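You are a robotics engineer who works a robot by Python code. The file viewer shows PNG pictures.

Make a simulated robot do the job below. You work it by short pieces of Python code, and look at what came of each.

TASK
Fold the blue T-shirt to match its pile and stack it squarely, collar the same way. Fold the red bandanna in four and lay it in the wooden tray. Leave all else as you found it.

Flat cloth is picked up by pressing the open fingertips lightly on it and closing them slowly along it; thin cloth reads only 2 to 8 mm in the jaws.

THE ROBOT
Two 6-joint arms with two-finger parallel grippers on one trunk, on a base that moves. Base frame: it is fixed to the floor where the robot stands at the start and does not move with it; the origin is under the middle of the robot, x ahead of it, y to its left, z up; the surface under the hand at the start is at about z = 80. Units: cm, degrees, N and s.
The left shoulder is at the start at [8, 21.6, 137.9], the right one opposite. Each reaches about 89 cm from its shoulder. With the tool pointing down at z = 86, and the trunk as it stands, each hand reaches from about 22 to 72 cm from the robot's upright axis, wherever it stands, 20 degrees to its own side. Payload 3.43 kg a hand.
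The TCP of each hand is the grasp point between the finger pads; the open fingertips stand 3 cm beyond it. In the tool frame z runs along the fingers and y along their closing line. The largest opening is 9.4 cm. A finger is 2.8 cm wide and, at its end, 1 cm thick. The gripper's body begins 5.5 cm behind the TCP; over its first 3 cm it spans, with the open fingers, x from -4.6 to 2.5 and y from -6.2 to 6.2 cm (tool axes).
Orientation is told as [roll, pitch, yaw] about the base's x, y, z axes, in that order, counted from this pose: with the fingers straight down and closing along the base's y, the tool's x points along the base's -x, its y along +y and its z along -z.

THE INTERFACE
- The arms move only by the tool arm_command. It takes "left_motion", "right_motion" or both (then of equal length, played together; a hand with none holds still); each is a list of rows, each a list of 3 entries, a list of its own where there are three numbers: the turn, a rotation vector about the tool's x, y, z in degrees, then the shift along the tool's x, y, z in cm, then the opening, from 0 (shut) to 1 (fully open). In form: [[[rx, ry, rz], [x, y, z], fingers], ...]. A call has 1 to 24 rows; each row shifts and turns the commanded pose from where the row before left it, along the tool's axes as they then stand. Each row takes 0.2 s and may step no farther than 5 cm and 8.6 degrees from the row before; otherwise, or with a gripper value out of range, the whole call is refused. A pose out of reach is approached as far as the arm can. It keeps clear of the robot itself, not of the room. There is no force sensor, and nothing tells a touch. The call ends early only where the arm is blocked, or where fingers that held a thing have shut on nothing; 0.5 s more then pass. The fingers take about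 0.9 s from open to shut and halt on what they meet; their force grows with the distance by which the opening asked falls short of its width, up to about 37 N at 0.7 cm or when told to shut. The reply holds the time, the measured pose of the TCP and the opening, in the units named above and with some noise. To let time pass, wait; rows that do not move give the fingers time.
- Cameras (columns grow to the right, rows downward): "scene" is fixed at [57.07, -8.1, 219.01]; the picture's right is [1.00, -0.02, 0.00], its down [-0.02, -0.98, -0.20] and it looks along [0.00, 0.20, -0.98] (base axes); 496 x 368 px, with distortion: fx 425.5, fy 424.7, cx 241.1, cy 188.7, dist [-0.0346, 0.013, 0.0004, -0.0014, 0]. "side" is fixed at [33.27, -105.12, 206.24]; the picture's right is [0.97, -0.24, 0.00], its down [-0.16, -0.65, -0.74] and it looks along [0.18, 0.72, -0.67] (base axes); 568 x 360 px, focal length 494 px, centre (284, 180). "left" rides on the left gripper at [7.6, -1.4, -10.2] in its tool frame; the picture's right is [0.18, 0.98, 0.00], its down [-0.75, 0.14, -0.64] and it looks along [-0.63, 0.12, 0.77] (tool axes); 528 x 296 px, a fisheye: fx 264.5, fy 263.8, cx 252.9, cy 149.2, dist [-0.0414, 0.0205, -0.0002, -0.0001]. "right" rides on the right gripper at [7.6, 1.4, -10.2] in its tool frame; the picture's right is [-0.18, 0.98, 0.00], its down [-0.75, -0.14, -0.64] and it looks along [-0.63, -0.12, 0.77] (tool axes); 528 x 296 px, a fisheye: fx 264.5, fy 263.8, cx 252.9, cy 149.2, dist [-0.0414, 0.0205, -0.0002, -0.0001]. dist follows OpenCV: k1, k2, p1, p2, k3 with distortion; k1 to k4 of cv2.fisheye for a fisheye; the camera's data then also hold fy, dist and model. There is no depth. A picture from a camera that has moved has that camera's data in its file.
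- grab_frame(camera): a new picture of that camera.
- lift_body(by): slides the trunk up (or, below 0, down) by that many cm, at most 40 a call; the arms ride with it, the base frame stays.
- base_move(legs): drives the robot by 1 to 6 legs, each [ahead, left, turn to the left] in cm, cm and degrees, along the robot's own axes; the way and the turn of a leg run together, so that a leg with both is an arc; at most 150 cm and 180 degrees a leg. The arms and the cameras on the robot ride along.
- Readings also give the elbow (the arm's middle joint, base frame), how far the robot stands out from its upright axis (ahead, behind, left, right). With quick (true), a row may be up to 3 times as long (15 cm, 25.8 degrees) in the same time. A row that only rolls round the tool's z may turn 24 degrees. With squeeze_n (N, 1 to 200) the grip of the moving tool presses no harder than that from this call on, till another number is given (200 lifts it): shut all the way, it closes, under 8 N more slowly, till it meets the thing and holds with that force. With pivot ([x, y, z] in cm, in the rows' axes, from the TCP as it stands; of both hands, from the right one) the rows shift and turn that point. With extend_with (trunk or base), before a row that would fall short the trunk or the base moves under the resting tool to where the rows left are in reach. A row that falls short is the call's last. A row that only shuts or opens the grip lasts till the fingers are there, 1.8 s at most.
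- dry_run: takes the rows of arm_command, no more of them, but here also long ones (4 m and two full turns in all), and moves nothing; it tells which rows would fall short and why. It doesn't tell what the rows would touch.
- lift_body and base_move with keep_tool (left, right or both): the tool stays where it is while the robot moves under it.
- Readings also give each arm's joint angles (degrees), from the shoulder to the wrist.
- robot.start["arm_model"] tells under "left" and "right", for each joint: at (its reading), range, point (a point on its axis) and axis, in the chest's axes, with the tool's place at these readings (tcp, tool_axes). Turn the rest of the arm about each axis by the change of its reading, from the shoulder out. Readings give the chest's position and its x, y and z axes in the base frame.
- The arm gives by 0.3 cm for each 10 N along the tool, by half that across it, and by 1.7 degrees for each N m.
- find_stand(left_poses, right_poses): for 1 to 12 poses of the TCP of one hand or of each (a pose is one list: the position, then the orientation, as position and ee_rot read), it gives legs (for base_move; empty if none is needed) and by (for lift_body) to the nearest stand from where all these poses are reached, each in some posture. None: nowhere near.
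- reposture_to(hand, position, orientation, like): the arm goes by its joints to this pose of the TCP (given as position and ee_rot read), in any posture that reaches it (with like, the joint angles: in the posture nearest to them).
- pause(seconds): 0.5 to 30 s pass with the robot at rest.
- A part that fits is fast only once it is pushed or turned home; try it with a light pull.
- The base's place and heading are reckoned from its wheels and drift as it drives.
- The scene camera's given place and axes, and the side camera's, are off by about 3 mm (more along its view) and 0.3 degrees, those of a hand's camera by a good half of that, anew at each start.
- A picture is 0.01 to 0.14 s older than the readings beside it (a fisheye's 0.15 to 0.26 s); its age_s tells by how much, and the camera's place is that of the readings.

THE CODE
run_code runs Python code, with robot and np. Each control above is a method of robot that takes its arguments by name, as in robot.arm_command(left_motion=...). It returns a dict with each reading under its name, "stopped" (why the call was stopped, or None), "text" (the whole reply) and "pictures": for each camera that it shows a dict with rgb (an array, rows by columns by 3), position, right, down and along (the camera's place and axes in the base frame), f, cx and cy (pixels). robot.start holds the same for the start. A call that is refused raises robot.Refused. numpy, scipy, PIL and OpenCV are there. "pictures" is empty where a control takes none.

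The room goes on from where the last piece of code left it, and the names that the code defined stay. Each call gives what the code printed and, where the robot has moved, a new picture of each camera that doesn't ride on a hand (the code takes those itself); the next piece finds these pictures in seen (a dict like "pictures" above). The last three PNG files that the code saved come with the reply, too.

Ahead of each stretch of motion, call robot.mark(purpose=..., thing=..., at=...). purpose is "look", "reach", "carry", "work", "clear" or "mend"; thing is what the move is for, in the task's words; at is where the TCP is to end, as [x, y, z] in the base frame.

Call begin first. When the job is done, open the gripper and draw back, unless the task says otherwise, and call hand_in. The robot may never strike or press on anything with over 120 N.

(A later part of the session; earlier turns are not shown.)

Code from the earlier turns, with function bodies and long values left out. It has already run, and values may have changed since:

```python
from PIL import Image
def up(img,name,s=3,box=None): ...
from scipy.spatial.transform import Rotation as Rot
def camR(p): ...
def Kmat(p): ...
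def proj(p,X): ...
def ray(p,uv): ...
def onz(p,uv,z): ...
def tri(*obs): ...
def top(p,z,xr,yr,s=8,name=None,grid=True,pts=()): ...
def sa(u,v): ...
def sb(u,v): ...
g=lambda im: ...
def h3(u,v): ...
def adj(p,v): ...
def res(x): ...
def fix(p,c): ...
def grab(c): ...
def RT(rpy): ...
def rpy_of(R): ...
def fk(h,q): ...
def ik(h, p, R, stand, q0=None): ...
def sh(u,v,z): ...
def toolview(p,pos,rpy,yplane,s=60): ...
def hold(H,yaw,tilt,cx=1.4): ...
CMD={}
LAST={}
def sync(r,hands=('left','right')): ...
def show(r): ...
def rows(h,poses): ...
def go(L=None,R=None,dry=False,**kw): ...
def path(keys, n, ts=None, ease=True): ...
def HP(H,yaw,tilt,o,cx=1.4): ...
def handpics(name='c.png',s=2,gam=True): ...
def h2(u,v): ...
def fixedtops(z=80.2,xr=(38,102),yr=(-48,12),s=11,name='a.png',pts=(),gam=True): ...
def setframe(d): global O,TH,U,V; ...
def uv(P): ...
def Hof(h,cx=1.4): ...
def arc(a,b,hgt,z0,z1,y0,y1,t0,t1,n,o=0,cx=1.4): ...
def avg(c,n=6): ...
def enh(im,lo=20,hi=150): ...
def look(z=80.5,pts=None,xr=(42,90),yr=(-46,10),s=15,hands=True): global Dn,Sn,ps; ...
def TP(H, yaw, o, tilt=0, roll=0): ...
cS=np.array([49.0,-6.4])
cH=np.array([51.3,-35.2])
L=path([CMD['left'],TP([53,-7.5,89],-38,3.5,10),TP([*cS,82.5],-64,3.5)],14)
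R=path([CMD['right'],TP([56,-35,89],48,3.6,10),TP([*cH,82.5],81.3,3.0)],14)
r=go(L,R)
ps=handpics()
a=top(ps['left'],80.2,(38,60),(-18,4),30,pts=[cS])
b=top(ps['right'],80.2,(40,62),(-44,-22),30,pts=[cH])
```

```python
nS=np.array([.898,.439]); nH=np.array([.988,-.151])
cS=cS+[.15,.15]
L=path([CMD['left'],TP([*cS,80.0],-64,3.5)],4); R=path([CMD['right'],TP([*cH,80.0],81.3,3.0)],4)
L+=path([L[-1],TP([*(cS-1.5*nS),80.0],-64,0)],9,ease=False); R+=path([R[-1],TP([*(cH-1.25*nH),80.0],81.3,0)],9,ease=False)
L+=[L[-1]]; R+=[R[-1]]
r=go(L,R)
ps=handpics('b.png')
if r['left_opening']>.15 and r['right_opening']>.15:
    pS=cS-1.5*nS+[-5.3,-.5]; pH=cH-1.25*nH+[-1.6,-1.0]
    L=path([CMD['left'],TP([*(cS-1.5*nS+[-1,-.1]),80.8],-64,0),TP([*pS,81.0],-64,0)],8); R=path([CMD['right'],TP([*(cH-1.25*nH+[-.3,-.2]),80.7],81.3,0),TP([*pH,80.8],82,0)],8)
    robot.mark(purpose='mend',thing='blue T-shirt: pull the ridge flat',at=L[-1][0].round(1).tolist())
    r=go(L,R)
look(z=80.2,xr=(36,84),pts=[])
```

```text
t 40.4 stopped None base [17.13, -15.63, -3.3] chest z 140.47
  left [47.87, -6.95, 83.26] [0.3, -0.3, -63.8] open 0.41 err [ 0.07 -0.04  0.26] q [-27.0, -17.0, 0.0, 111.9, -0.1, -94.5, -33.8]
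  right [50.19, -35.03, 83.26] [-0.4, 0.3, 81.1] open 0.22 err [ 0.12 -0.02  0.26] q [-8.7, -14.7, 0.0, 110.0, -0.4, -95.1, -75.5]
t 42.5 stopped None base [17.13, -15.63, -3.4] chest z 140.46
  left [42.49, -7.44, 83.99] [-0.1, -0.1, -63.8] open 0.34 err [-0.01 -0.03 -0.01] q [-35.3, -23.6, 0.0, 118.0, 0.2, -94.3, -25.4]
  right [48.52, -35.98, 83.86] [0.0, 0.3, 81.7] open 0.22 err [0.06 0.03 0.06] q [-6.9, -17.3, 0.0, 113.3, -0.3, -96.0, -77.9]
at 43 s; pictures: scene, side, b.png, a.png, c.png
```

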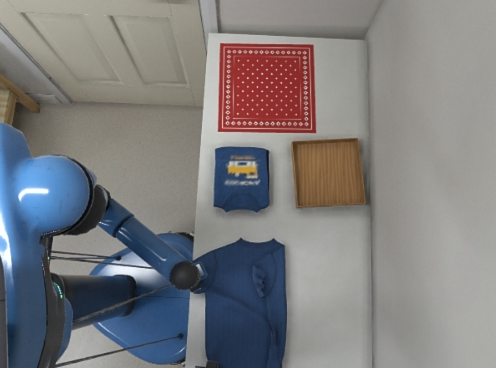

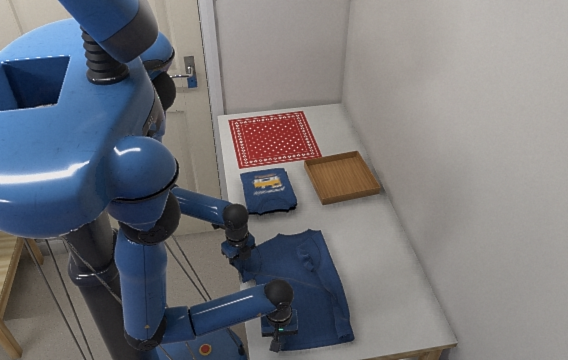

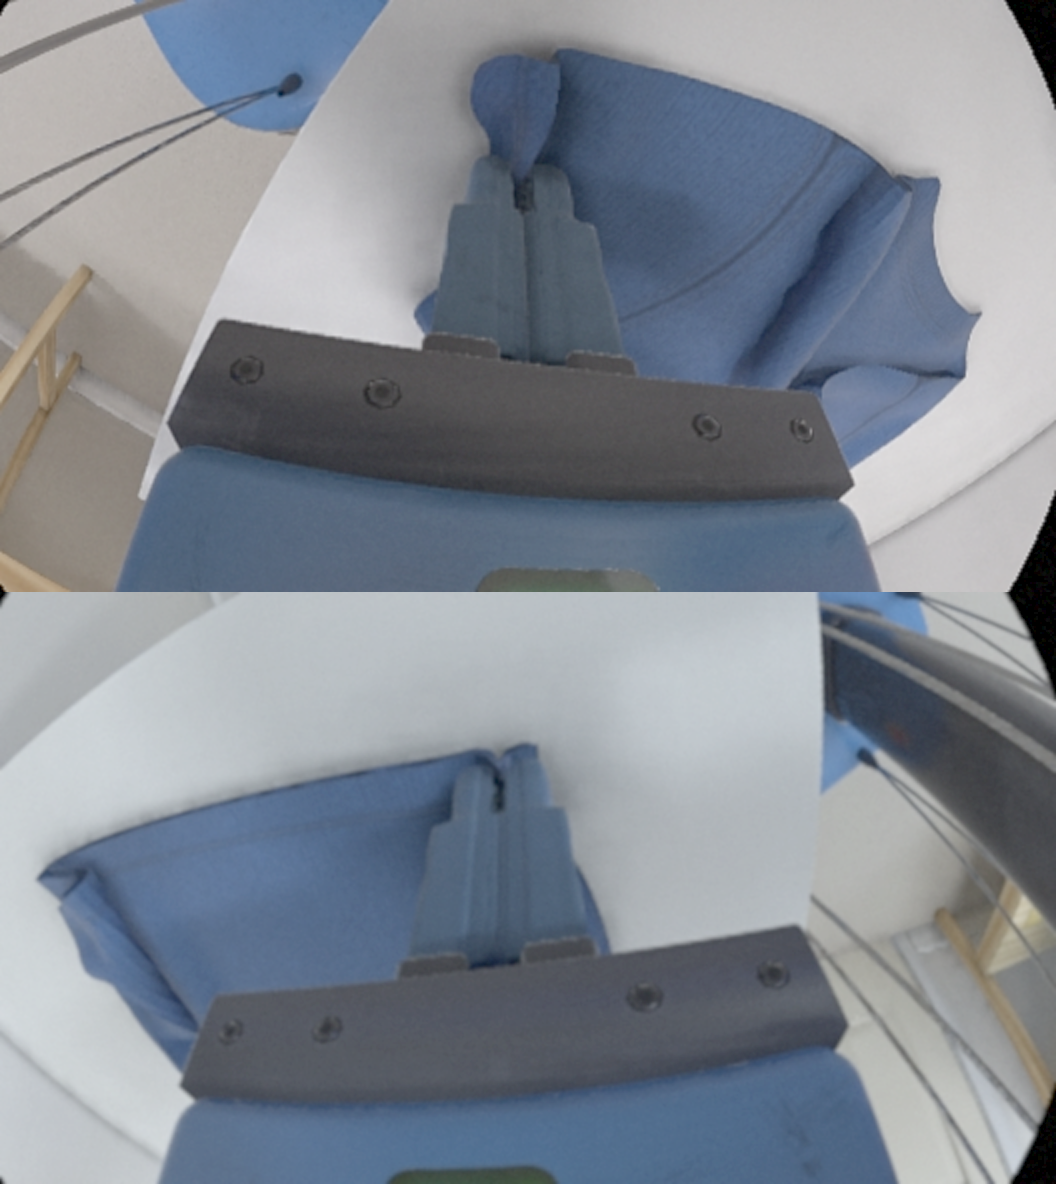

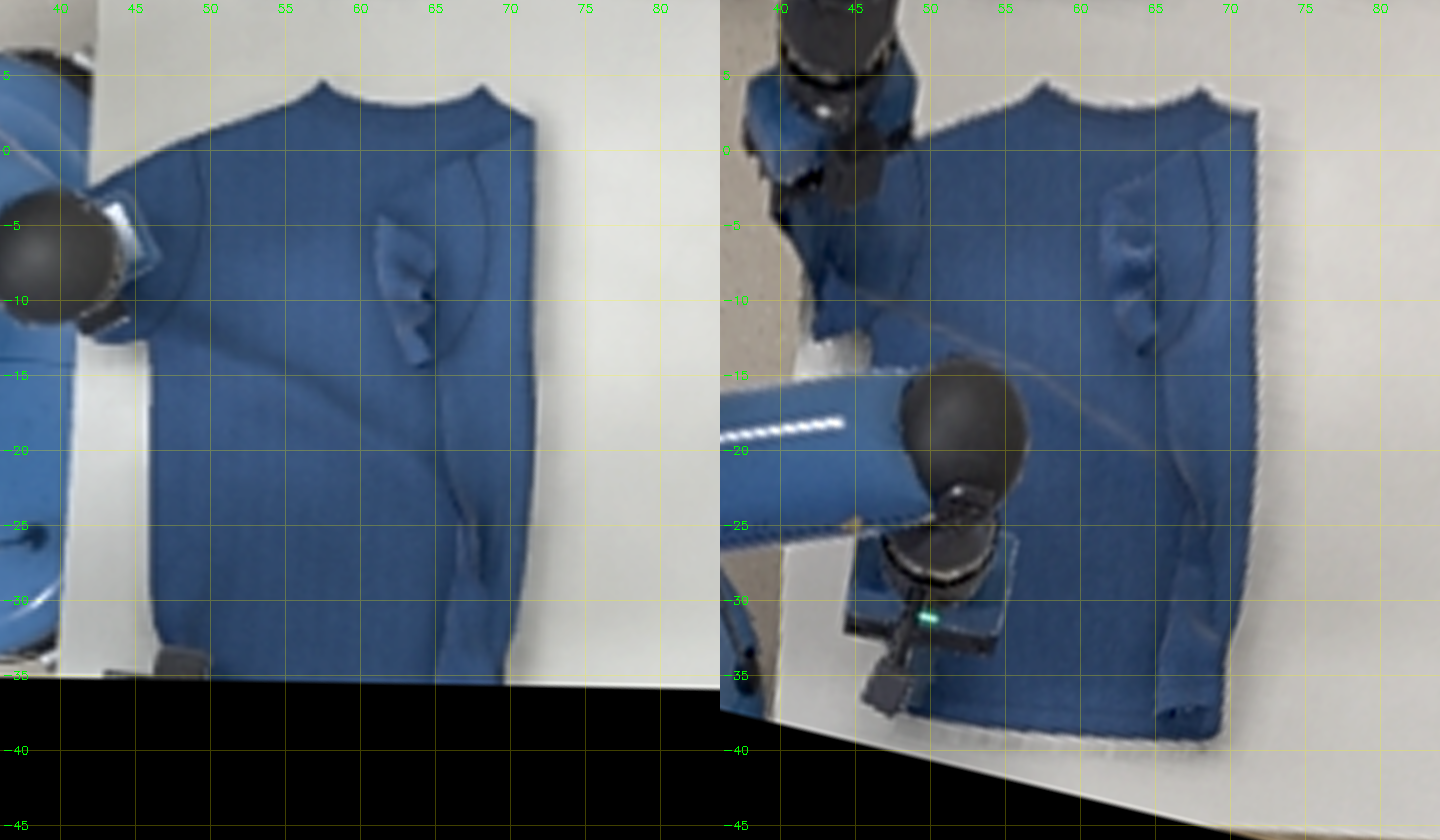

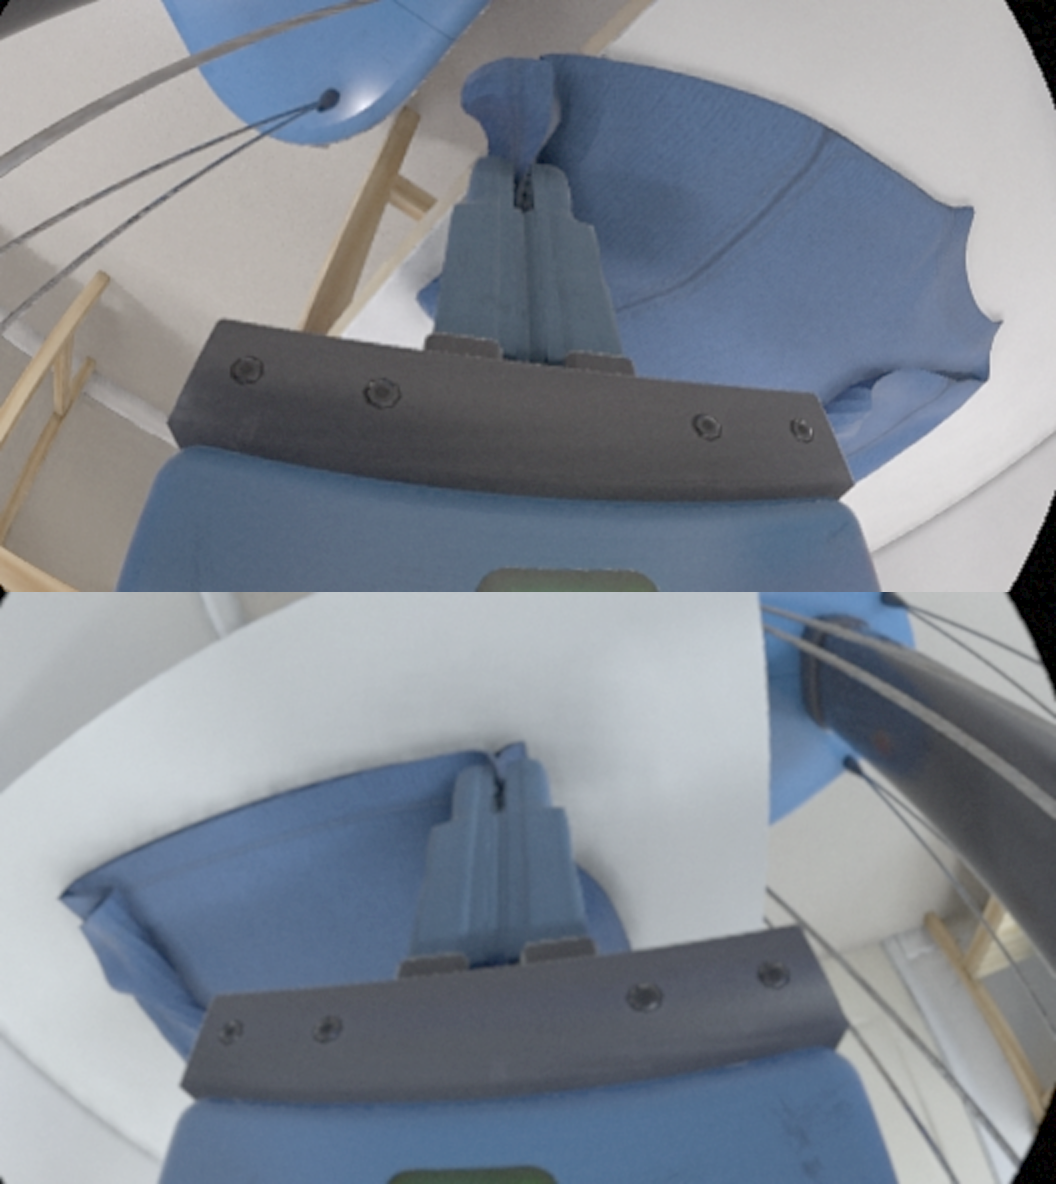

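```python
TH=-1.7; U=np.array([np.cos(np.radians(TH)),np.sin(np.radians(TH)),0]); V=np.array([-U[1],U[0],0]); O=np.array([61.55,-40.2,0])
print(uv(Hof('left',0)),uv(Hof('right',0)))
L=path([CMD['left'],TP(sh(-17,32.4,84.6),-72,0,0,4),TP(sh(-9.5,32.5,86.2),-96,0,0,16),TP(sh(-1.5,32.4,82.8),-118,0,0,28)],16,ts=[0,.25,.6,1])
R=path([CMD['right'],TP(sh(-12.3,3.7,82.0),83,0,0,-5),TP(sh(-10,3.6,82.7),85,0,0,-15),TP(sh(-6.6,3.5,82.0),87,0,0,-26)],16,ts=[0,.25,.6,1])
go(L,R,dry=True)
STAND=(17.14,-15.64,-3.1,140.46)
for h,T in(('left',L),('right',R)):
  for k in T[3::4]:
    q,e,pts=ik(h,k[0],k[1],STAND,LAST[h+'_joint angles']); print(h,q.round(),round(e,2))
```

```text
[-20.0114173  32.2120142] [-13.20350525   3.79872356]
{'left_motion': (16, np.float64(6.1), np.float64(2.1)), 'right_motion': (16, np.float64(2.3), np.float64(0.7))} left hand would fall short: row 8, 9, 10, 11, 12, 13, 15 (row 8: joint 5 at its end (1 is at the shoulder); short by 0.9 cm and 3.0 degrees; the last pose is in reach with the trunk moved by 5.0 cm; with extend_with the robot looks for a place from which the rows are in reach)
right hand would fall short: row 11, 12, 13, 16 (row 11: joint 5 at its end (1 is at the shoulder); short by 0.5 cm and 2.0 degrees; the last pose is in reach with the trunk moved by 5.0 cm; with extend_with the robot looks for a place from which the rows are in reach)
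left [ -29.  -20.    0.  121.    3. -103.  -38.] 0.0
left [ -21.   -6.    0.  110.    5. -115.  -64.] 0.65
left [ -19.    9.    0.   90.    2. -115.  -85.] 2.49
left [ -19.   21.    0.   67.   -3. -115.  -96.] 0.63
right [  -6.  -14.    0.  112.    1. -102.  -80.] 0.0
right [  -5.   -6.    0.  105.    2. -111.  -82.] 0.0
right [  -4.    2.    0.   94.    2. -115.  -84.] 0.83
right [  -4.    8.    0.   83.    2. -115.  -86.] 1.45
at 43 s; pictures: scene, side
```

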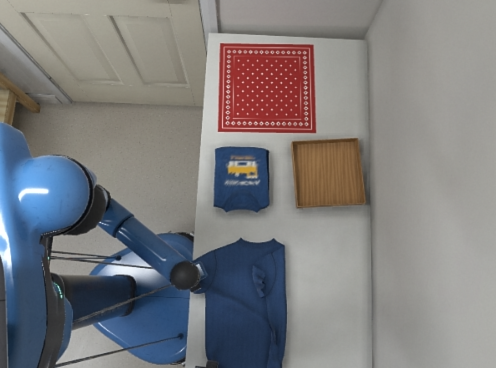

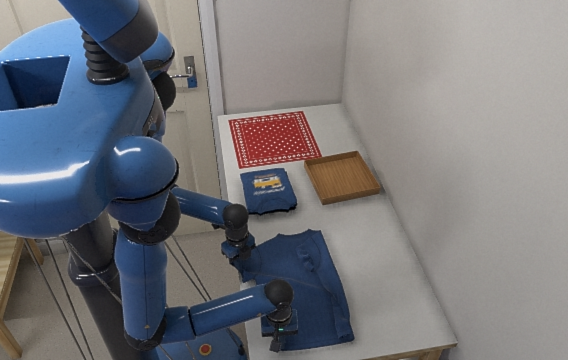

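```python
L=path([CMD['left'],TP(sh(-17,32.4,84.6),-72,0,0,1),TP(sh(-9.5,32.5,86.0),-96,0,0,6),TP(sh(-1.5,32.4,82.7),-118,0,0,23)],16,ts=[0,.25,.6,1])
R=path([CMD['right'],TP(sh(-12.3,3.7,82.0),83,0,0,-4),TP(sh(-10,3.6,82.7),85,0,0,-11),TP(sh(-6.6,3.5,82.0),87,0,0,-20)],16,ts=[0,.25,.6,1])
t=robot.dry_run(left_motion=rows('left',L),right_motion=rows('right',R))['text']; print(t)
if 'every row' in t:
    robot.mark(purpose='work',thing='blue T-shirt: fold the near side in',at=L[-1][0].round(1).tolist())
    r=go(L,R)
    look(xr=(36,84))
```

```text
left hand would fall short: row 12, 14 (row 12: joint 5 at its end (1 is at the shoulder); short by 1.5 cm and 5.0 degrees; another posture of the arm reaches the last pose; with extend_with the robot looks for a place from which the rows are in reach)
at 43 s; pictures: scene, side
```

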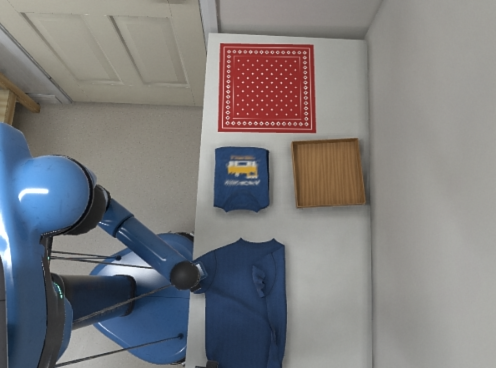

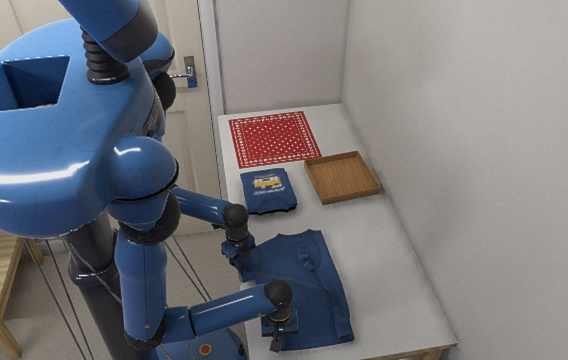

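```python
L=path([CMD['left'],TP(sh(-17,32.4,84.4),-72,0,0,1),TP(sh(-9.5,32.5,85.4),-96,0,0,4),TP(sh(-4.5,32.5,84.0),-110,0,0,10),TP(sh(-1.5,32.4,82.5),-118,0,0,19)],16,ts=[0,.25,.58,.8,1])
t=robot.dry_run(left_motion=rows('left',L),right_motion=rows('right',R))['text']; print(t)
print([round(ik('left',k[0],k[1],STAND,LAST['left_joint angles'])[0][5]) for k in L])
if 'every row' in t:
    robot.mark(purpose='work',thing='blue T-shirt: fold the near side in',at=L[-1][0].round(1).tolist())
    r=go(L,R)
    look(xr=(36,84))
```

```text
every row is in reach
[-96, -97, -99, -101, -103, -105, -106, -108, -109, -111, -111, -111, -112, -112, -113, -113]
t 46.3 stopped None base [17.13, -15.63, -3.4] chest z 140.46
  left [61.86, -8.19, 85.37] [-18.6, -0.2, -117.7] open 0.34 err [-0.01  0.04  0.03] q [-18.9, 14.7, 0.0, 79.1, -1.8, -112.4, -96.2]
  right [56.1, -36.51, 84.75] [19.3, 0.2, 86.9] open 0.22 err [ 0.02  0.05 -0.07] q [-4.1, 5.3, 0.0, 90.3, 1.3, -114.8, -85.5]
at 46 s; pictures: scene, side, a.png, c.png
```

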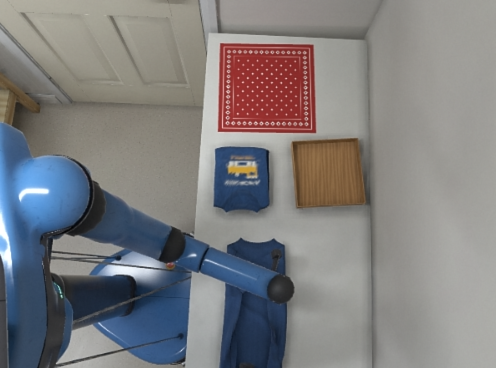

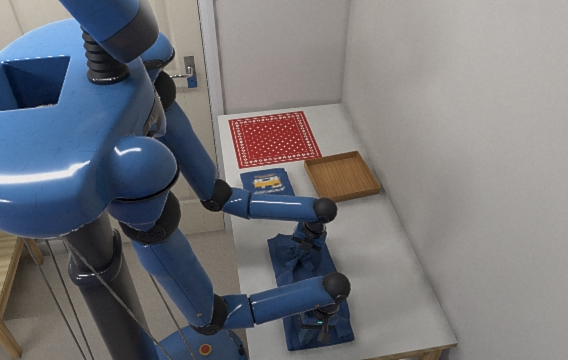

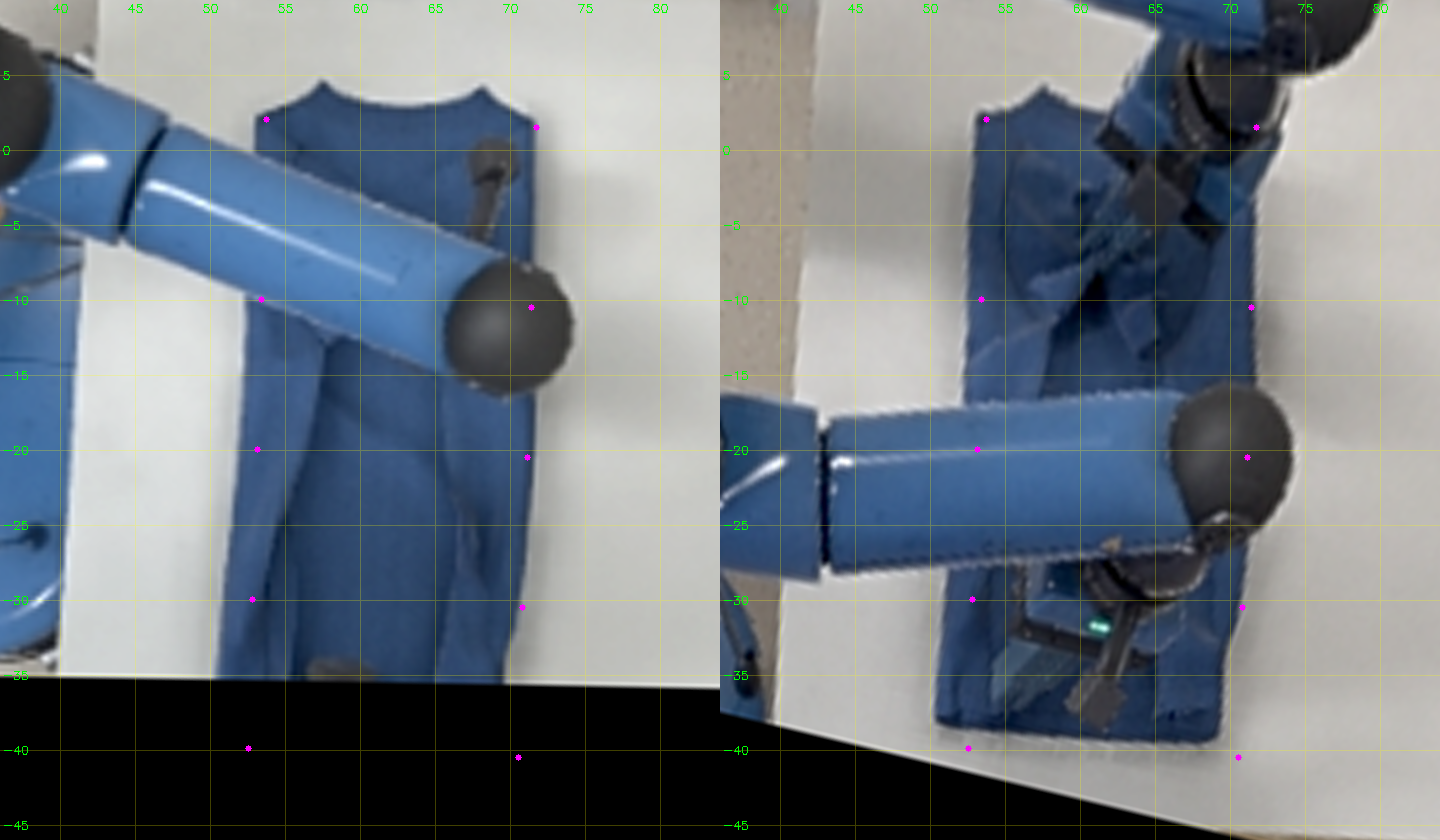

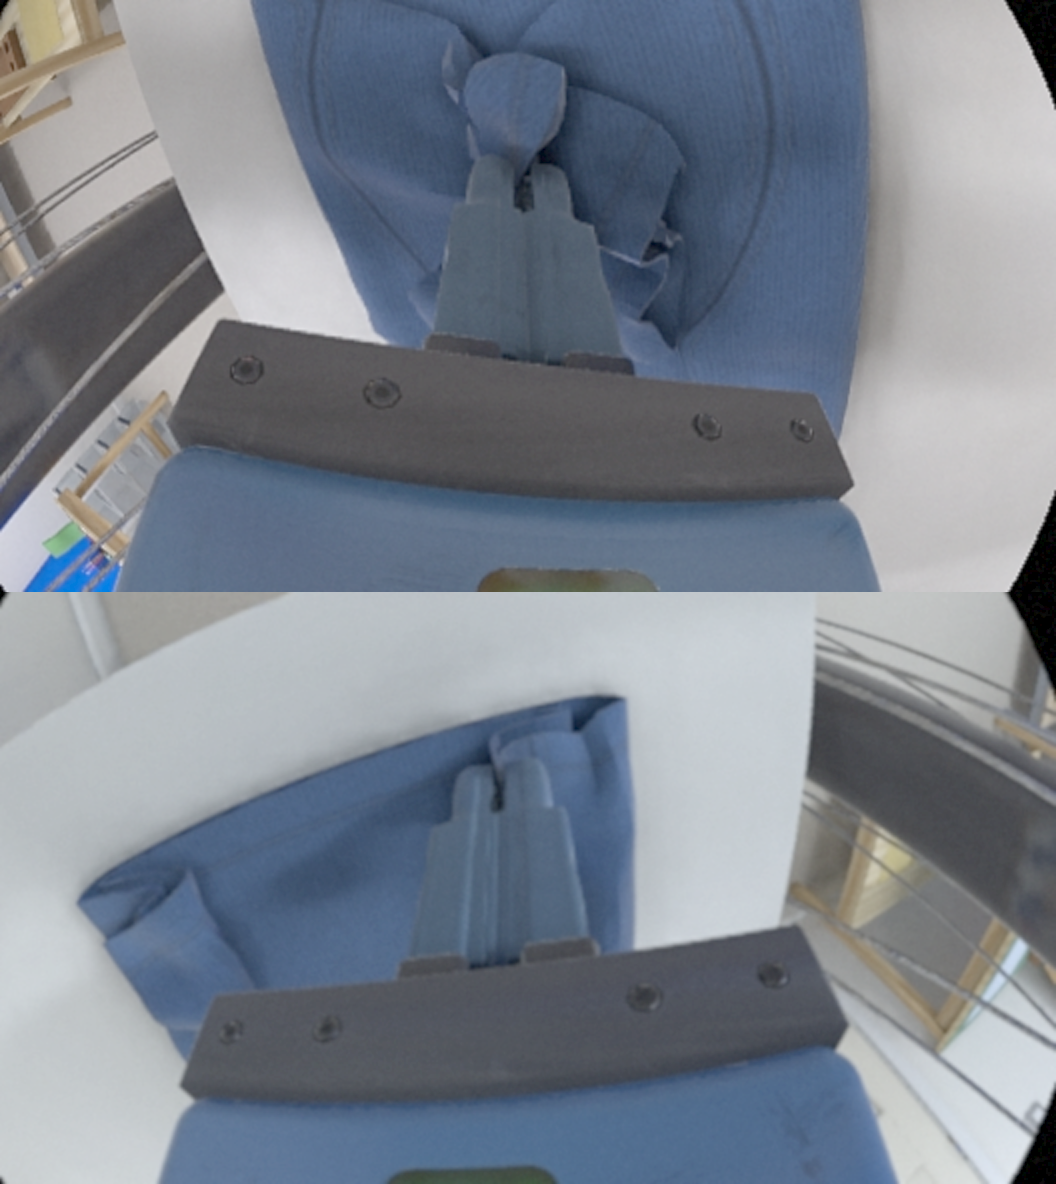

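```python
L=path([CMD['left'],TP(sh(0.8,32.2,82.6),-120,0,0,20)],5)
R=path([CMD['right'],TP(sh(-3.4,3.4,81.8),87,0,0,-19)],5)
t=robot.dry_run(left_motion=rows('left',L),right_motion=rows('right',R))['text']; print(t)
if 'every row' in t:
    r=go(L,R)
    look(xr=(36,84))
```

```text
every row is in reach
t 47.7 stopped None base [17.13, -15.63, -3.3] chest z 140.46
  left [64.16, -8.55, 85.47] [-19.8, 0.2, -120.1] open 0.34 err [-0.03  0.    0.05] q [-18.8, 19.3, 0.0, 72.5, -3.2, -111.3, -98.8]
  right [59.27, -36.76, 84.7] [18.8, 0.1, 86.9] open 0.22 err [ 0.04 -0.01  0.06] q [-3.7, 10.1, 0.0, 84.2, 1.2, -113.1, -86.0]
at 48 s; pictures: scene, side, a.png, c.png
```

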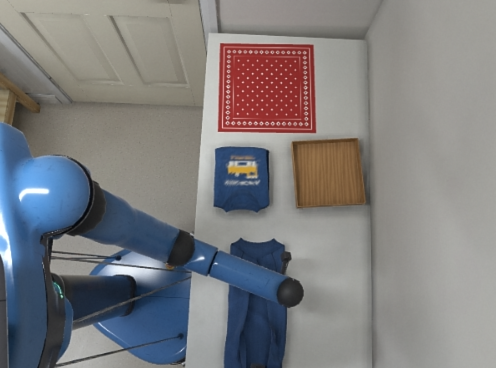

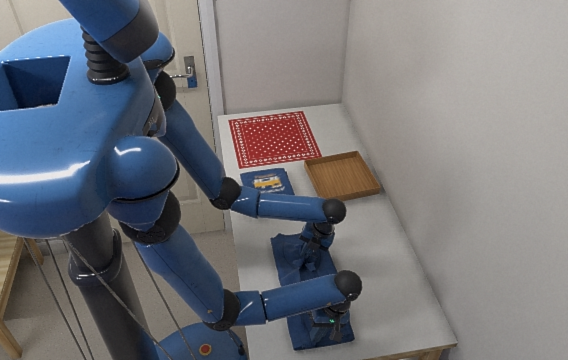

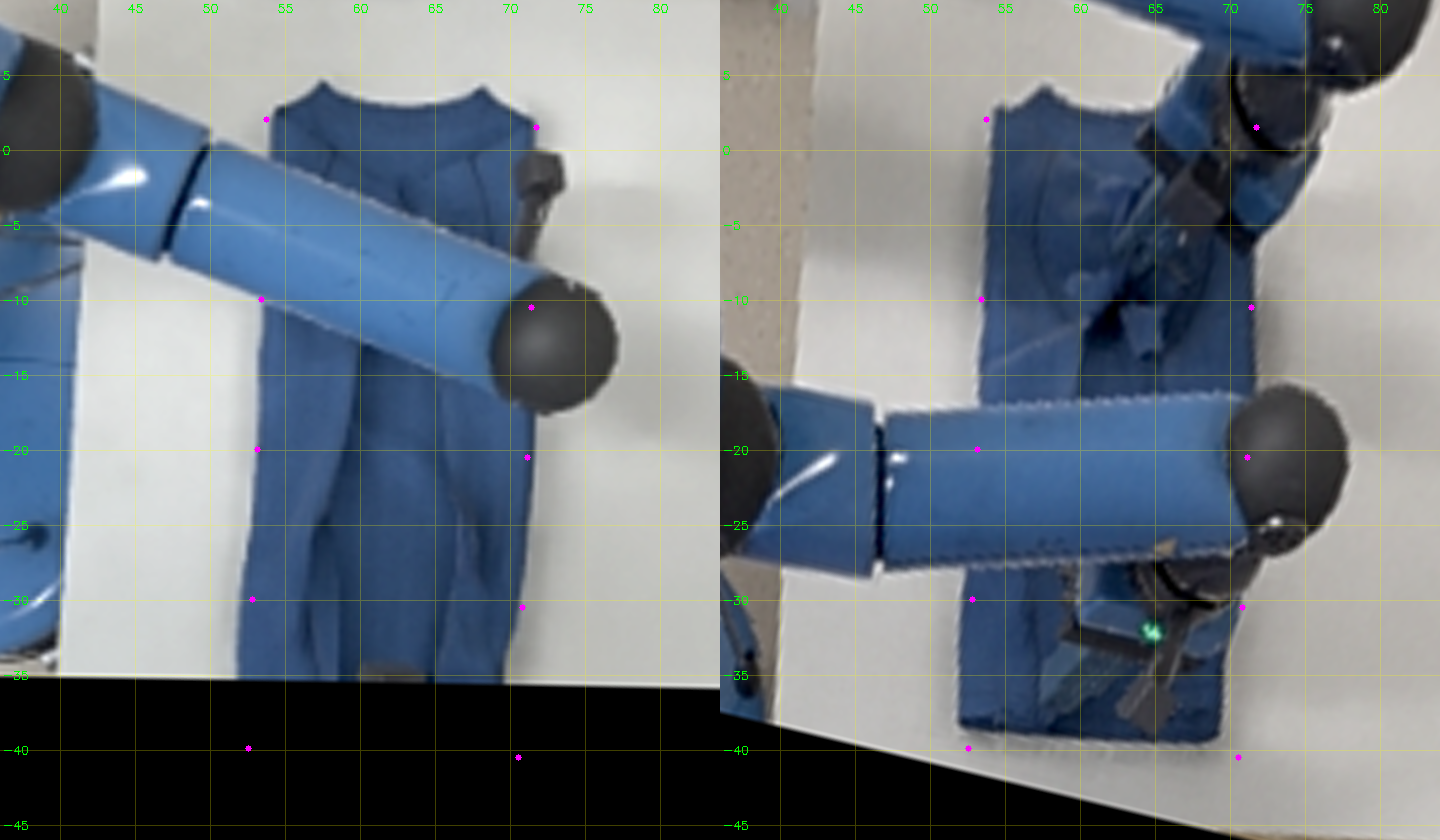

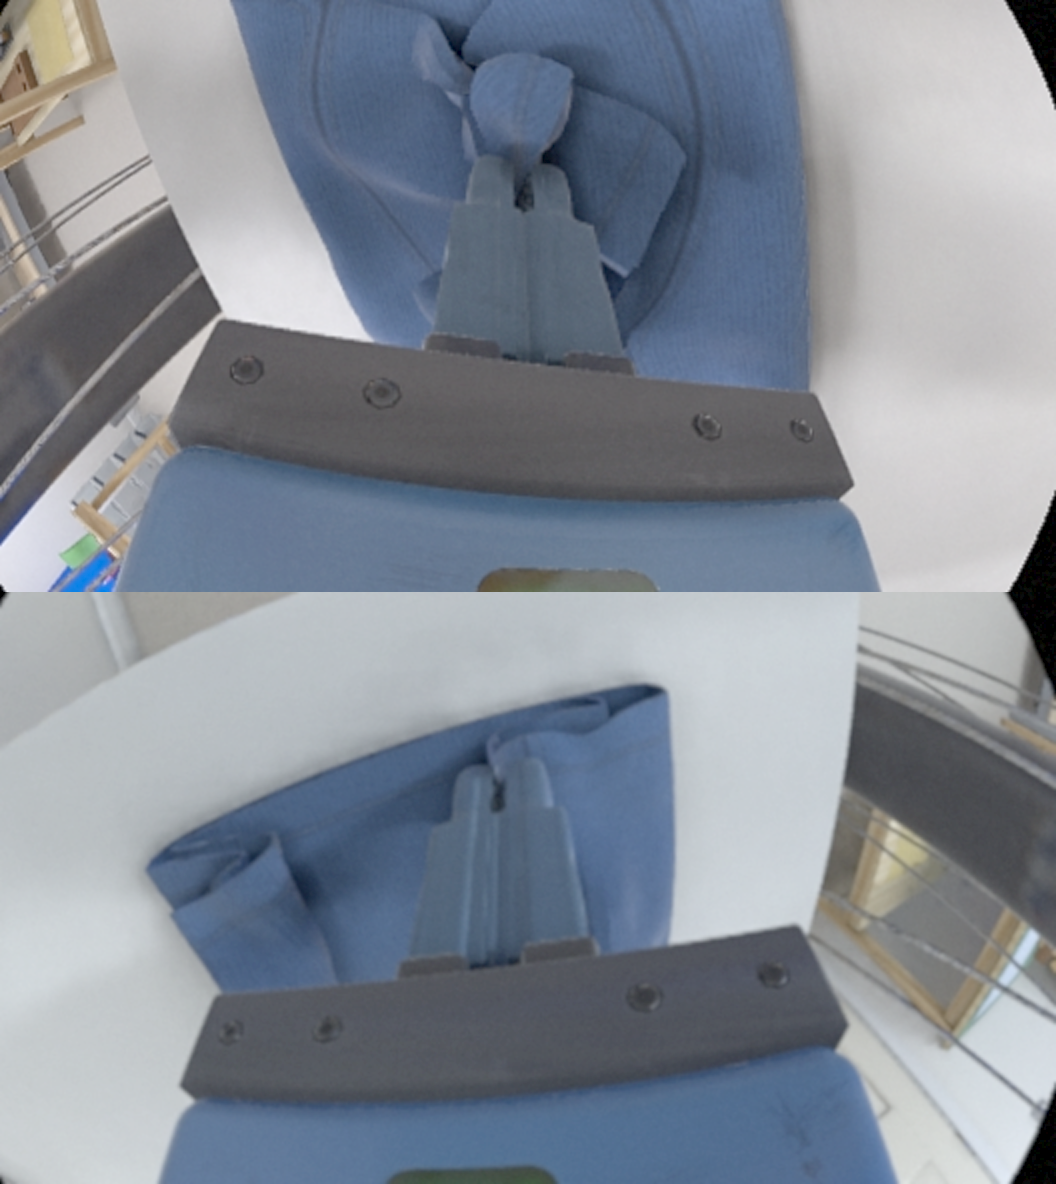

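```python
L=path([CMD['left'],TP(sh(2.8,31.2,83.7),-120,4.5,0,20),TP(sh(4,30.5,86),-112,4.5,0,12),TP(sh(3,30,90),-95,4.5,0,0)],11,ts=[0,.45,.7,1],ease=False)
R=path([CMD['right'],TP(sh(-1.3,3.4,82.9),87,4.5,0,-19),TP(sh(-0.5,3.4,85),80,4.5,0,-9),TP(sh(-2,3.0,89),62,4.5,0,0)],11,ts=[0,.45,.7,1],ease=False)
t=robot.dry_run(left_motion=rows('left',L),right_motion=rows('right',R))['text']; print(t)
if 'every row' in t:
    robot.mark(purpose='clear',thing='blue T-shirt: let go of the near side',at=L[-1][0].round(1).tolist())
    r=go(L,R)
    look(xr=(36,84))
```

```text
every row is in reach
t 50.5 stopped None base [17.13, -15.63, -3.4] chest z 140.46
  left [65.43, -10.32, 93.06] [0.0, -0.2, -94.9] open 4.55 err [-0.01 -0.02  0.06] q [-18.9, 12.1, 0.0, 98.6, 0.2, -110.7, -72.9]
  right [59.57, -37.15, 92.09] [-0.4, 0.0, 61.8] open 4.47 err [-0.07 -0.01  0.09] q [-3.8, 1.5, 0.0, 110.2, -0.2, -111.3, -61.2]
at 51 s; pictures: scene, side, a.png, c.png
```

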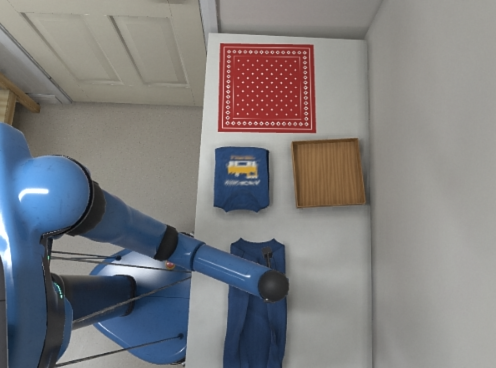

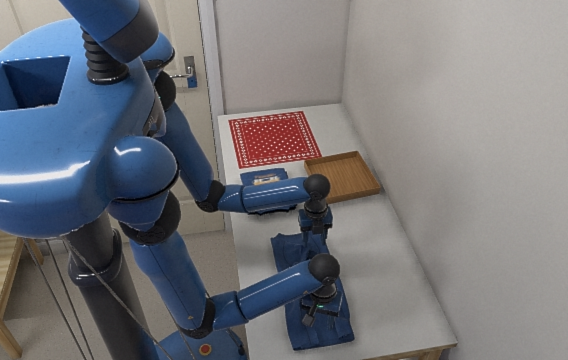

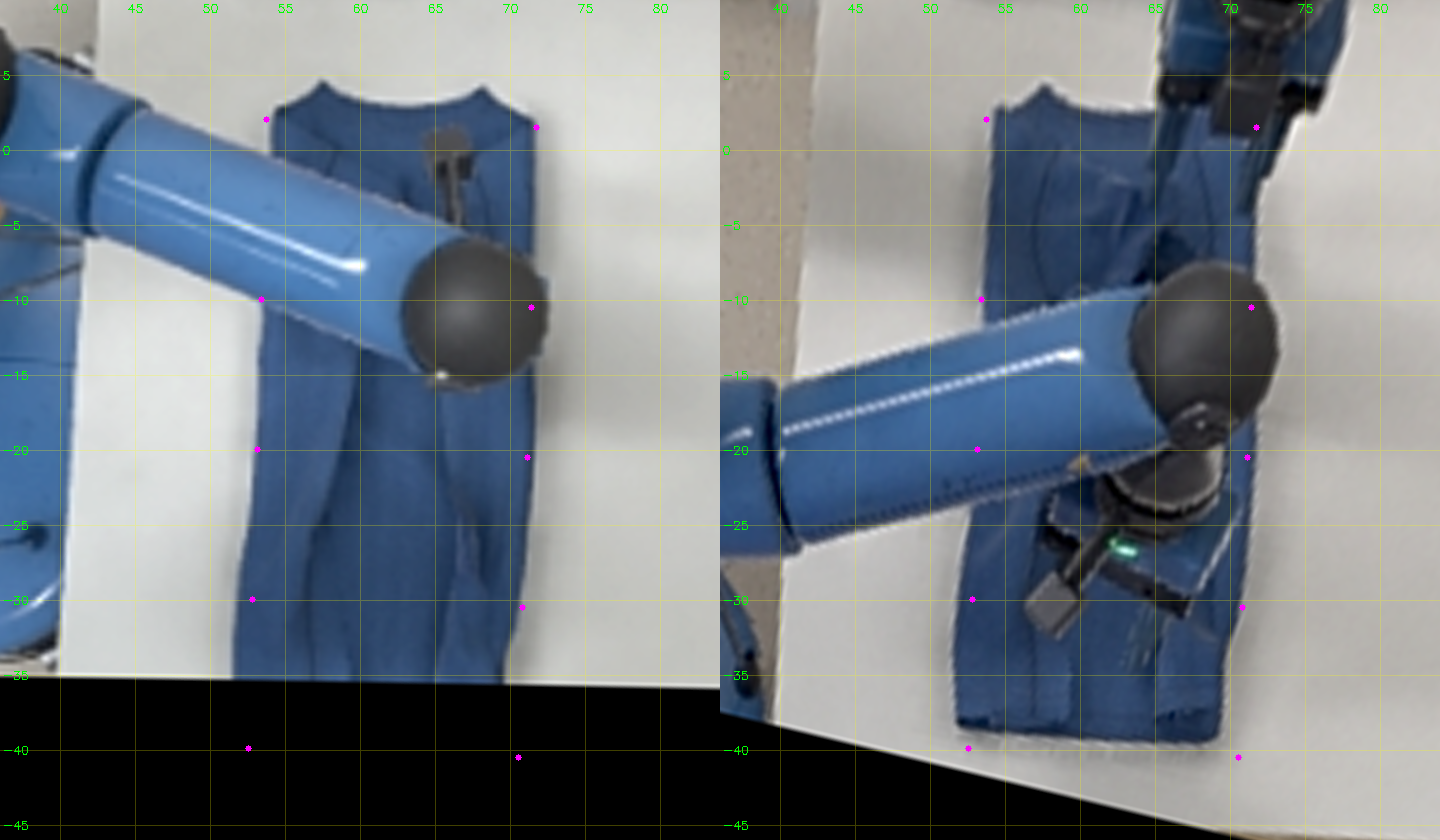

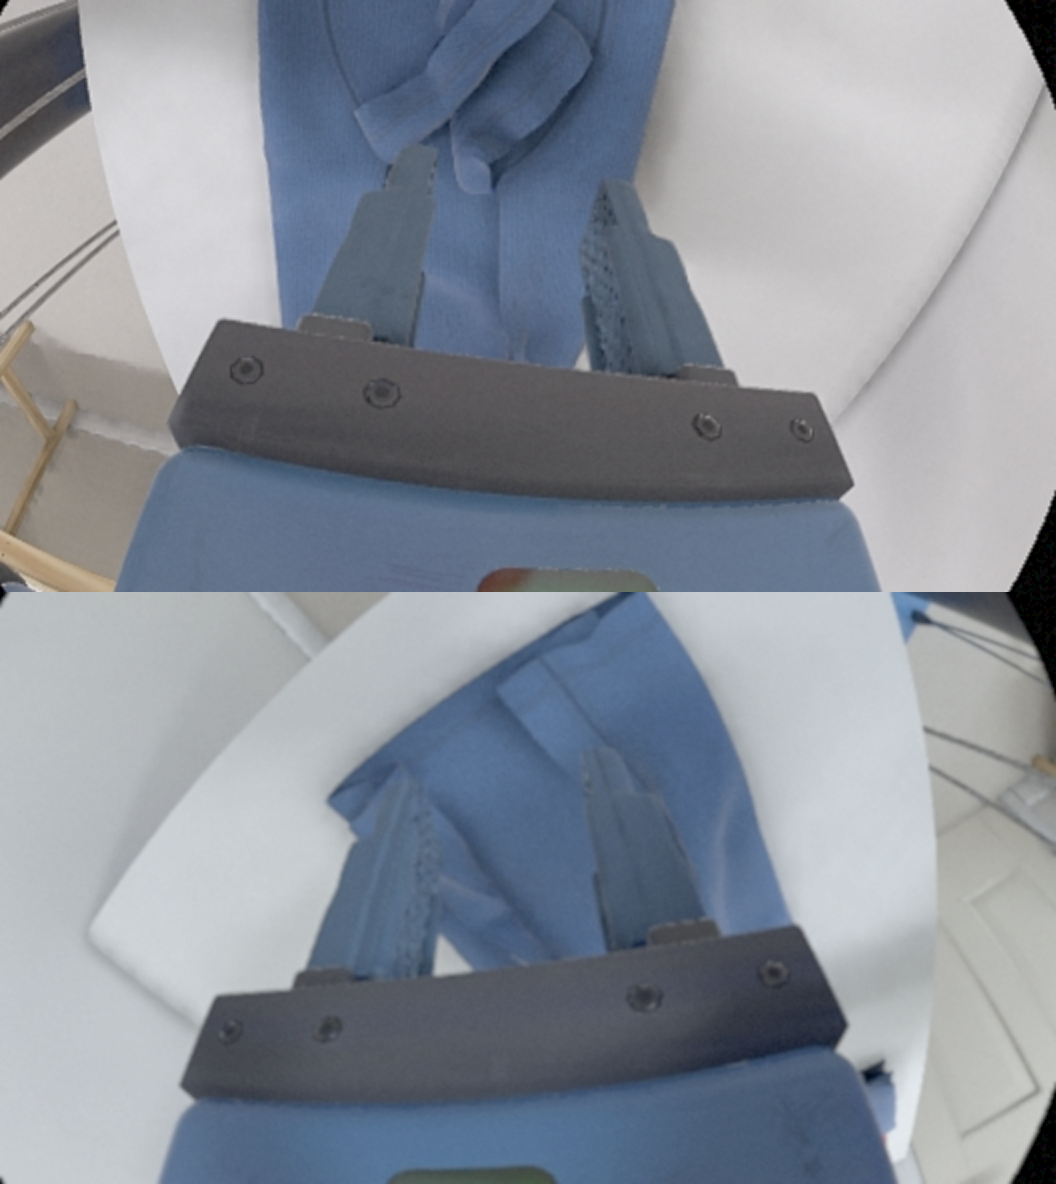

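```python
def segd(a,b,c,d):
    s=np.linspace(0,1,25)[:,None]; P=a+(b-a)*s; e=d-c; t=np.clip((P-c)@e/(e@e+1e-9),0,1)[:,None]
    return np.linalg.norm(P-(c+t*e),axis=1).min()
def caps(h,k,stand,q0=None):
    q,e,pts=ik(h,k[0],k[1],stand,q0); p,R=k[0],k[1]; T=lambda *v:p+R@np.array(v,float); sy=-1.4 if h=='left' else 1.4
    C={'upper':(pts[1],pts[3],6),'fore0':(pts[3],pts[4],5),'fore':(pts[4],pts[5],4.6),'wrist':(pts[5],T(0,0,-12),4.3),'body':(T(-1,-3.5,-8),T(-1,3.5,-8),3.7),'cam':(T(7.6,sy,-10.2),T(3,sy,-14),2.2),'fing':(T(0,0,-5),T(0,0,1.5),2)}
    return q,e,C
def check(L,R,stand,step=1,verbose=True):
    ql,qr=LAST['left_joint angles'],LAST['right_joint angles']; worst=99
    for i in list(range(0,len(L)-1,step))+[len(L)-1]:
        ql,el,A=caps('left',L[i],stand,ql); qr,er,B=caps('right',R[i],stand,qr)
        d=min((segd(*A[a][:2],*B[b][:2])-A[a][2]-B[b][2],a,b) for a in A for b in B)
        low=min((min(C[n][0][2],C[n][1][2])-C[n][2]-80,n) for C in(A,B) for n in C if n!='fing')
        if verbose: print(i,'L',ql.round().astype(int)[[0,1,3,4,5,6]],round(el,1),'R',qr.round().astype(int)[[0,1,3,4,5,6]],round(er,1),round(d[0],1),d[1:],round(low[0],1),low[1])
        worst=min(worst,d[0]-10*(el+er))
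    return worst
def TW(H,yaw,o,tilt=0,lean=0):
    # lean: about the base x axis; + makes the fingers point toward +y
    R=Rot.from_euler('x',lean,degrees=True).as_matrix()@RT([0,-tilt,yaw])
    return (np.array(H,float)-R@np.array([0,0,3.]),R,o)
for cz in(140.46,135):
  print(cz)
  N=[TW([57.3,1,80.6],8,4,24),TW([57,-14,95],5,0,28,0),TW([56.5,-23,95],3,0,28,0),TW([56,-36.5,83],0,0,28,0)]
  F=[TW([69,1,80],-10,4,0),TW([68.5,-14,95],-5,0,5,5),TW([68,-23,95],0,0,5,18),TW([67.5,-36.5,82.5],0,0,0,35)]
  check(N,F,(17.14,-15.64,-3.1,cz))
```

```text
140.46
0 L [-12 -21 112 -10 -69  25] 0.0 R [-44  52  12   0 -62  51] 1.2 2.7 ('body', 'cam') 7.3 body
1 L [-43  -8 126 -22 -99  44] 0.0 R [-30  67   2   2 -85  31] 11.1 1.8 ('body', 'cam') 18.1 upper
2 L [ -53    2  116  -24 -101   51] 0.0 R [-12  64   2  20 -88   0] 14.1 1.3 ('body', 'cam') 18.4 upper
3 L [-63  17  74 -26 -80  68] 0.0 R [ 14  50   2  37 -80 -36] 6.1 2.8 ('body', 'cam') 5.8 body
135
0 L [-12 -21 122  -9 -78  23] 0.0 R [-44  46  34   0 -80  51] 0.0 2.7 ('body', 'cam') 7.3 body
1 L [ -43   -4  133  -23 -109   40] 0.0 R [ -30   25   98    2 -115   33] 0.6 -2.5 ('body', 'fore') 12.6 upper
2 L [ -53    6  122  -26 -110   47] 0.0 R [ -13   18  108   19 -115   20] 0.4 -2.0 ('body', 'fore') 13.3 upper
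3 L [-63  17  84 -25 -89  64] 0.0 R [  13   16   82   35 -105   -9] 0.0 -1.9 ('wrist', 'fore0') 5.8 body
at 51 s; pictures: none, as the robot has not moved
```

```python
def rz(a): c,s=np.cos(a),np.sin(a); return np.array([[c,-s,0],[s,c,0],[0,0,1.]])
def ry(a): c,s=np.cos(a),np.sin(a); return np.array([[c,0,s],[0,1.,0],[-s,0,c]])
LU,LF=36.43,31.97; AU=np.radians(10.62-4.78); AF=np.radians(107.49-114.12)
def ika(h,p,R,stand):
    sg=1 if h=='left' else -1; Rb=rz(np.radians(stand[2])); S0=np.array([stand[0],stand[1],stand[3]])+Rb@[7.97,21.56*sg,0.02]
    W=p-20.5*R[:,2]; d=Rb.T@(W-S0); a1=np.arctan2(d[1],d[0]); r=np.hypot(d[0],d[1]); D=np.hypot(r,d[2])
    over=max(0,D-67.6); Dc=min(D,68.3)
    ph=np.arctan2(r,-d[2]); au=ph-np.arccos((LU**2+Dc**2-LF**2)/(2*LU*Dc)); af=ph+np.arccos((LF**2+Dc**2-LU**2)/(2*LF*Dc))
    q2=au-AU; q24=af-AF; Rp=Rb@rz(a1)
    E=S0+Rp@[LU*np.sin(au),0,-LU*np.cos(au)]; ax=Rp@[np.sin(q24),0,-np.cos(q24)]; F0=W-21.6*ax
    q6=np.degrees(np.arccos(np.clip(ax@R[:,2],-1,1)))
    return dict(S=S0,E=E,F0=F0,W=W,q1=np.degrees(a1)*sg,q2=np.degrees(q2),q4=np.degrees(q24-q2),q6=q6,over=over,D=D,r=r)
def caps2(h,k,stand):
    p,R=k[0],k[1]; a=ika(h,p,R,stand); T=lambda *v:p+R@np.array(v,float); sy=-1.4 if h=='left' else 1.4
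    return a,{'upper':(a['S'],a['E'],6),'fore0':(a['E'],a['F0'],5),'fore':(a['F0'],a['W'],4.6),'wrist':(a['W'],T(0,0,-12),4.3),'body':(T(-1,-3.5,-8),T(-1,3.5,-8),3.7),'cam':(T(7.6,sy,-10.2),T(3,sy,-14),2.2)}
SS=np.linspace(0,1,13)
def clear2(kl,kr,stand):
    a,A=caps2('left',kl,stand); b,B=caps2('right',kr,stand)
    PA=np.array([v[0]+(v[1]-v[0])*SS[:,None] for v in A.values()]); PB=np.array([v[0]+(v[1]-v[0])*SS[:,None] for v in B.values()])
    d=np.linalg.norm(PA[:,None,:,None]-PB[None,:,None,:],axis=-1).min((2,3))-np.array([v[2] for v in A.values()])[:,None]-np.array([v[2] for v in B.values()])[None]
    i,j=np.unravel_index(d.argmin(),d.shape)
    pen=sum(x['over']*3+max(0,x['q6']-112)+max(0,x['q4']-143)+max(0,12-x['r']) for x in(a,b))
    low=min(min(v[0][2],v[1][2])-v[2]-80 for C in(A,B) for v in C.values())
    return d.min(),pen,low,(list(A)[i],list(B)[j]),a,b
a=ika('left',*CMD['left'][:2],STAND); print({k:np.round(v,1) for k,v in a.items()},LAST['left_joint angles'],LAST['left_elbow'])
import itertools
def best(Hn,Hf,far,stand,leans_n=(-20,-10,0,10,20),leans_f=(0,10,20,30,40),tn=(20,28,36),tf=(-8,0,8,16)):
    out=[]
    for a,b,c,d in itertools.product(tn,leans_n,tf,leans_f):
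        n=TW(Hn,0,0,a,b); f=TW(Hf,0,0,c,d); kl,kr=(f,n) if far=='left' else (n,f)
        cl,pen,low,w,_,_=clear2(kl,kr,stand); out.append((round(min(cl,4)-pen-max(0,2-low)-.01*(abs(a)+abs(b)+abs(c)),2),round(cl,1),round(pen,1),(a,b,c,d),w))
    return max(out)
keys=[([57,1,80.5],[69,1,80],1),([57,-14,94],[68.5,-14,94],0),([56.5,-23,94],[68,-23,94],0),([56,-36.5,83],[67.5,-36.5,82.5],0)]
for far,stand in[('right',(17.14,-15.64,-3.1,137)),('right',(17.14,-15.64,-3.1,140.5)),('right',(20,-15.64,-3.1,142)),('left',(17.14,-15.64,-3.1,140.5)),('left',(20,-10,-3.1,138))]:
    print(far,stand)
    for Hn,Hf,flat in keys: print('  ',best(Hn,Hf,far,stand,*(((0,),(0,)) if flat else ())))
```

```text
{'S': array([ 26.3,   5.5, 140.5]), 'E': array([ 36.6,   1.3, 105.8]), 'F0': array([ 46.7,  -2.8, 105.9]), 'W': array([ 65.4, -10.3, 113.5]), 'q1': np.float64(-18.8), 'q2': np.float64(12.1), 'q4': np.float64(98.5), 'q6': np.float64(110.5), 'over': np.int64(0), 'D': np.float64(50.1), 'r': np.float64(42.2)} [-18.9, 12.1, 0.0, 98.6, 0.2, -110.7, -72.9] [36.6, 1.4, 105.8]
right (17.14, -15.64, -3.1, 137)
   (np.float64(2.2), np.float64(2.6), 0, (36, 0, 8, 0), ('body', 'cam'))
   (3.64, np.float64(5.3), 0, (28, 0, -8, 40), ('body', 'cam'))
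   (3.62, np.float64(4.1), 0, (28, -10, 0, 40), ('body', 'cam'))
   (np.float64(3.14), np.float64(3.5), 0, (20, -20, 0, 40), ('body', 'fore0'))
right (17.14, -15.64, -3.1, 140.5)
   (np.float64(0.99), np.float64(2.6), np.float64(1.2), (36, 0, 8, 0), ('body', 'cam'))
   (3.64, np.float64(5.3), 0, (28, 0, -8, 40), ('body', 'cam'))
   (3.62, np.float64(4.9), 0, (20, -10, -8, 40), ('body', 'cam'))
   (3.6, np.float64(4.4), 0, (20, -20, 0, 40), ('body', 'cam'))
right (20, -15.64, -3.1, 142)
   (np.float64(2.2), np.float64(2.6), 0, (36, 0, 8, 0), ('body', 'cam'))
   (3.64, np.float64(5.3), 0, (28, 0, -8, 40), ('body', 'cam'))
   (3.62, np.float64(4.9), 0, (20, -10, -8, 40), ('body', 'cam'))
   (3.6, np.float64(4.4), 0, (20, -20, 0, 40), ('body', 'cam'))
left (17.14, -15.64, -3.1, 140.5)
   (np.float64(-3.28), np.float64(-2.8), 0, (36, 0, -8, 0), ('fore0', 'fore'))
   (np.float64(-0.05), np.float64(0.6), 0, (36, 20, 8, 0), ('fore', 'body'))
   (np.float64(3.35), np.float64(3.9), 0, (36, 20, 0, 0), ('fore', 'body'))
   (np.float64(1.81), np.float64(4.2), np.float64(1.8), (36, 0, 0, 0), ('cam', 'body'))
left (20, -10, -3.1, 138)
   (np.float64(-2.68), np.float64(-2.2), 0, (36, 0, -8, 0), ('fore0', 'fore'))
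   (np.float64(-0.34), np.float64(0.4), 0, (36, 20, 16, 0), ('cam', 'body'))
   (np.float64(2.11), np.float64(4.2), np.float64(1.3), (36, 20, 0, 0), ('cam', 'body'))
   (np.float64(1.72), np.float64(2.2), 0, (36, 0, 8, 0), ('cam', 'body'))
at 51 s; pictures: none, as the robot has not moved
```

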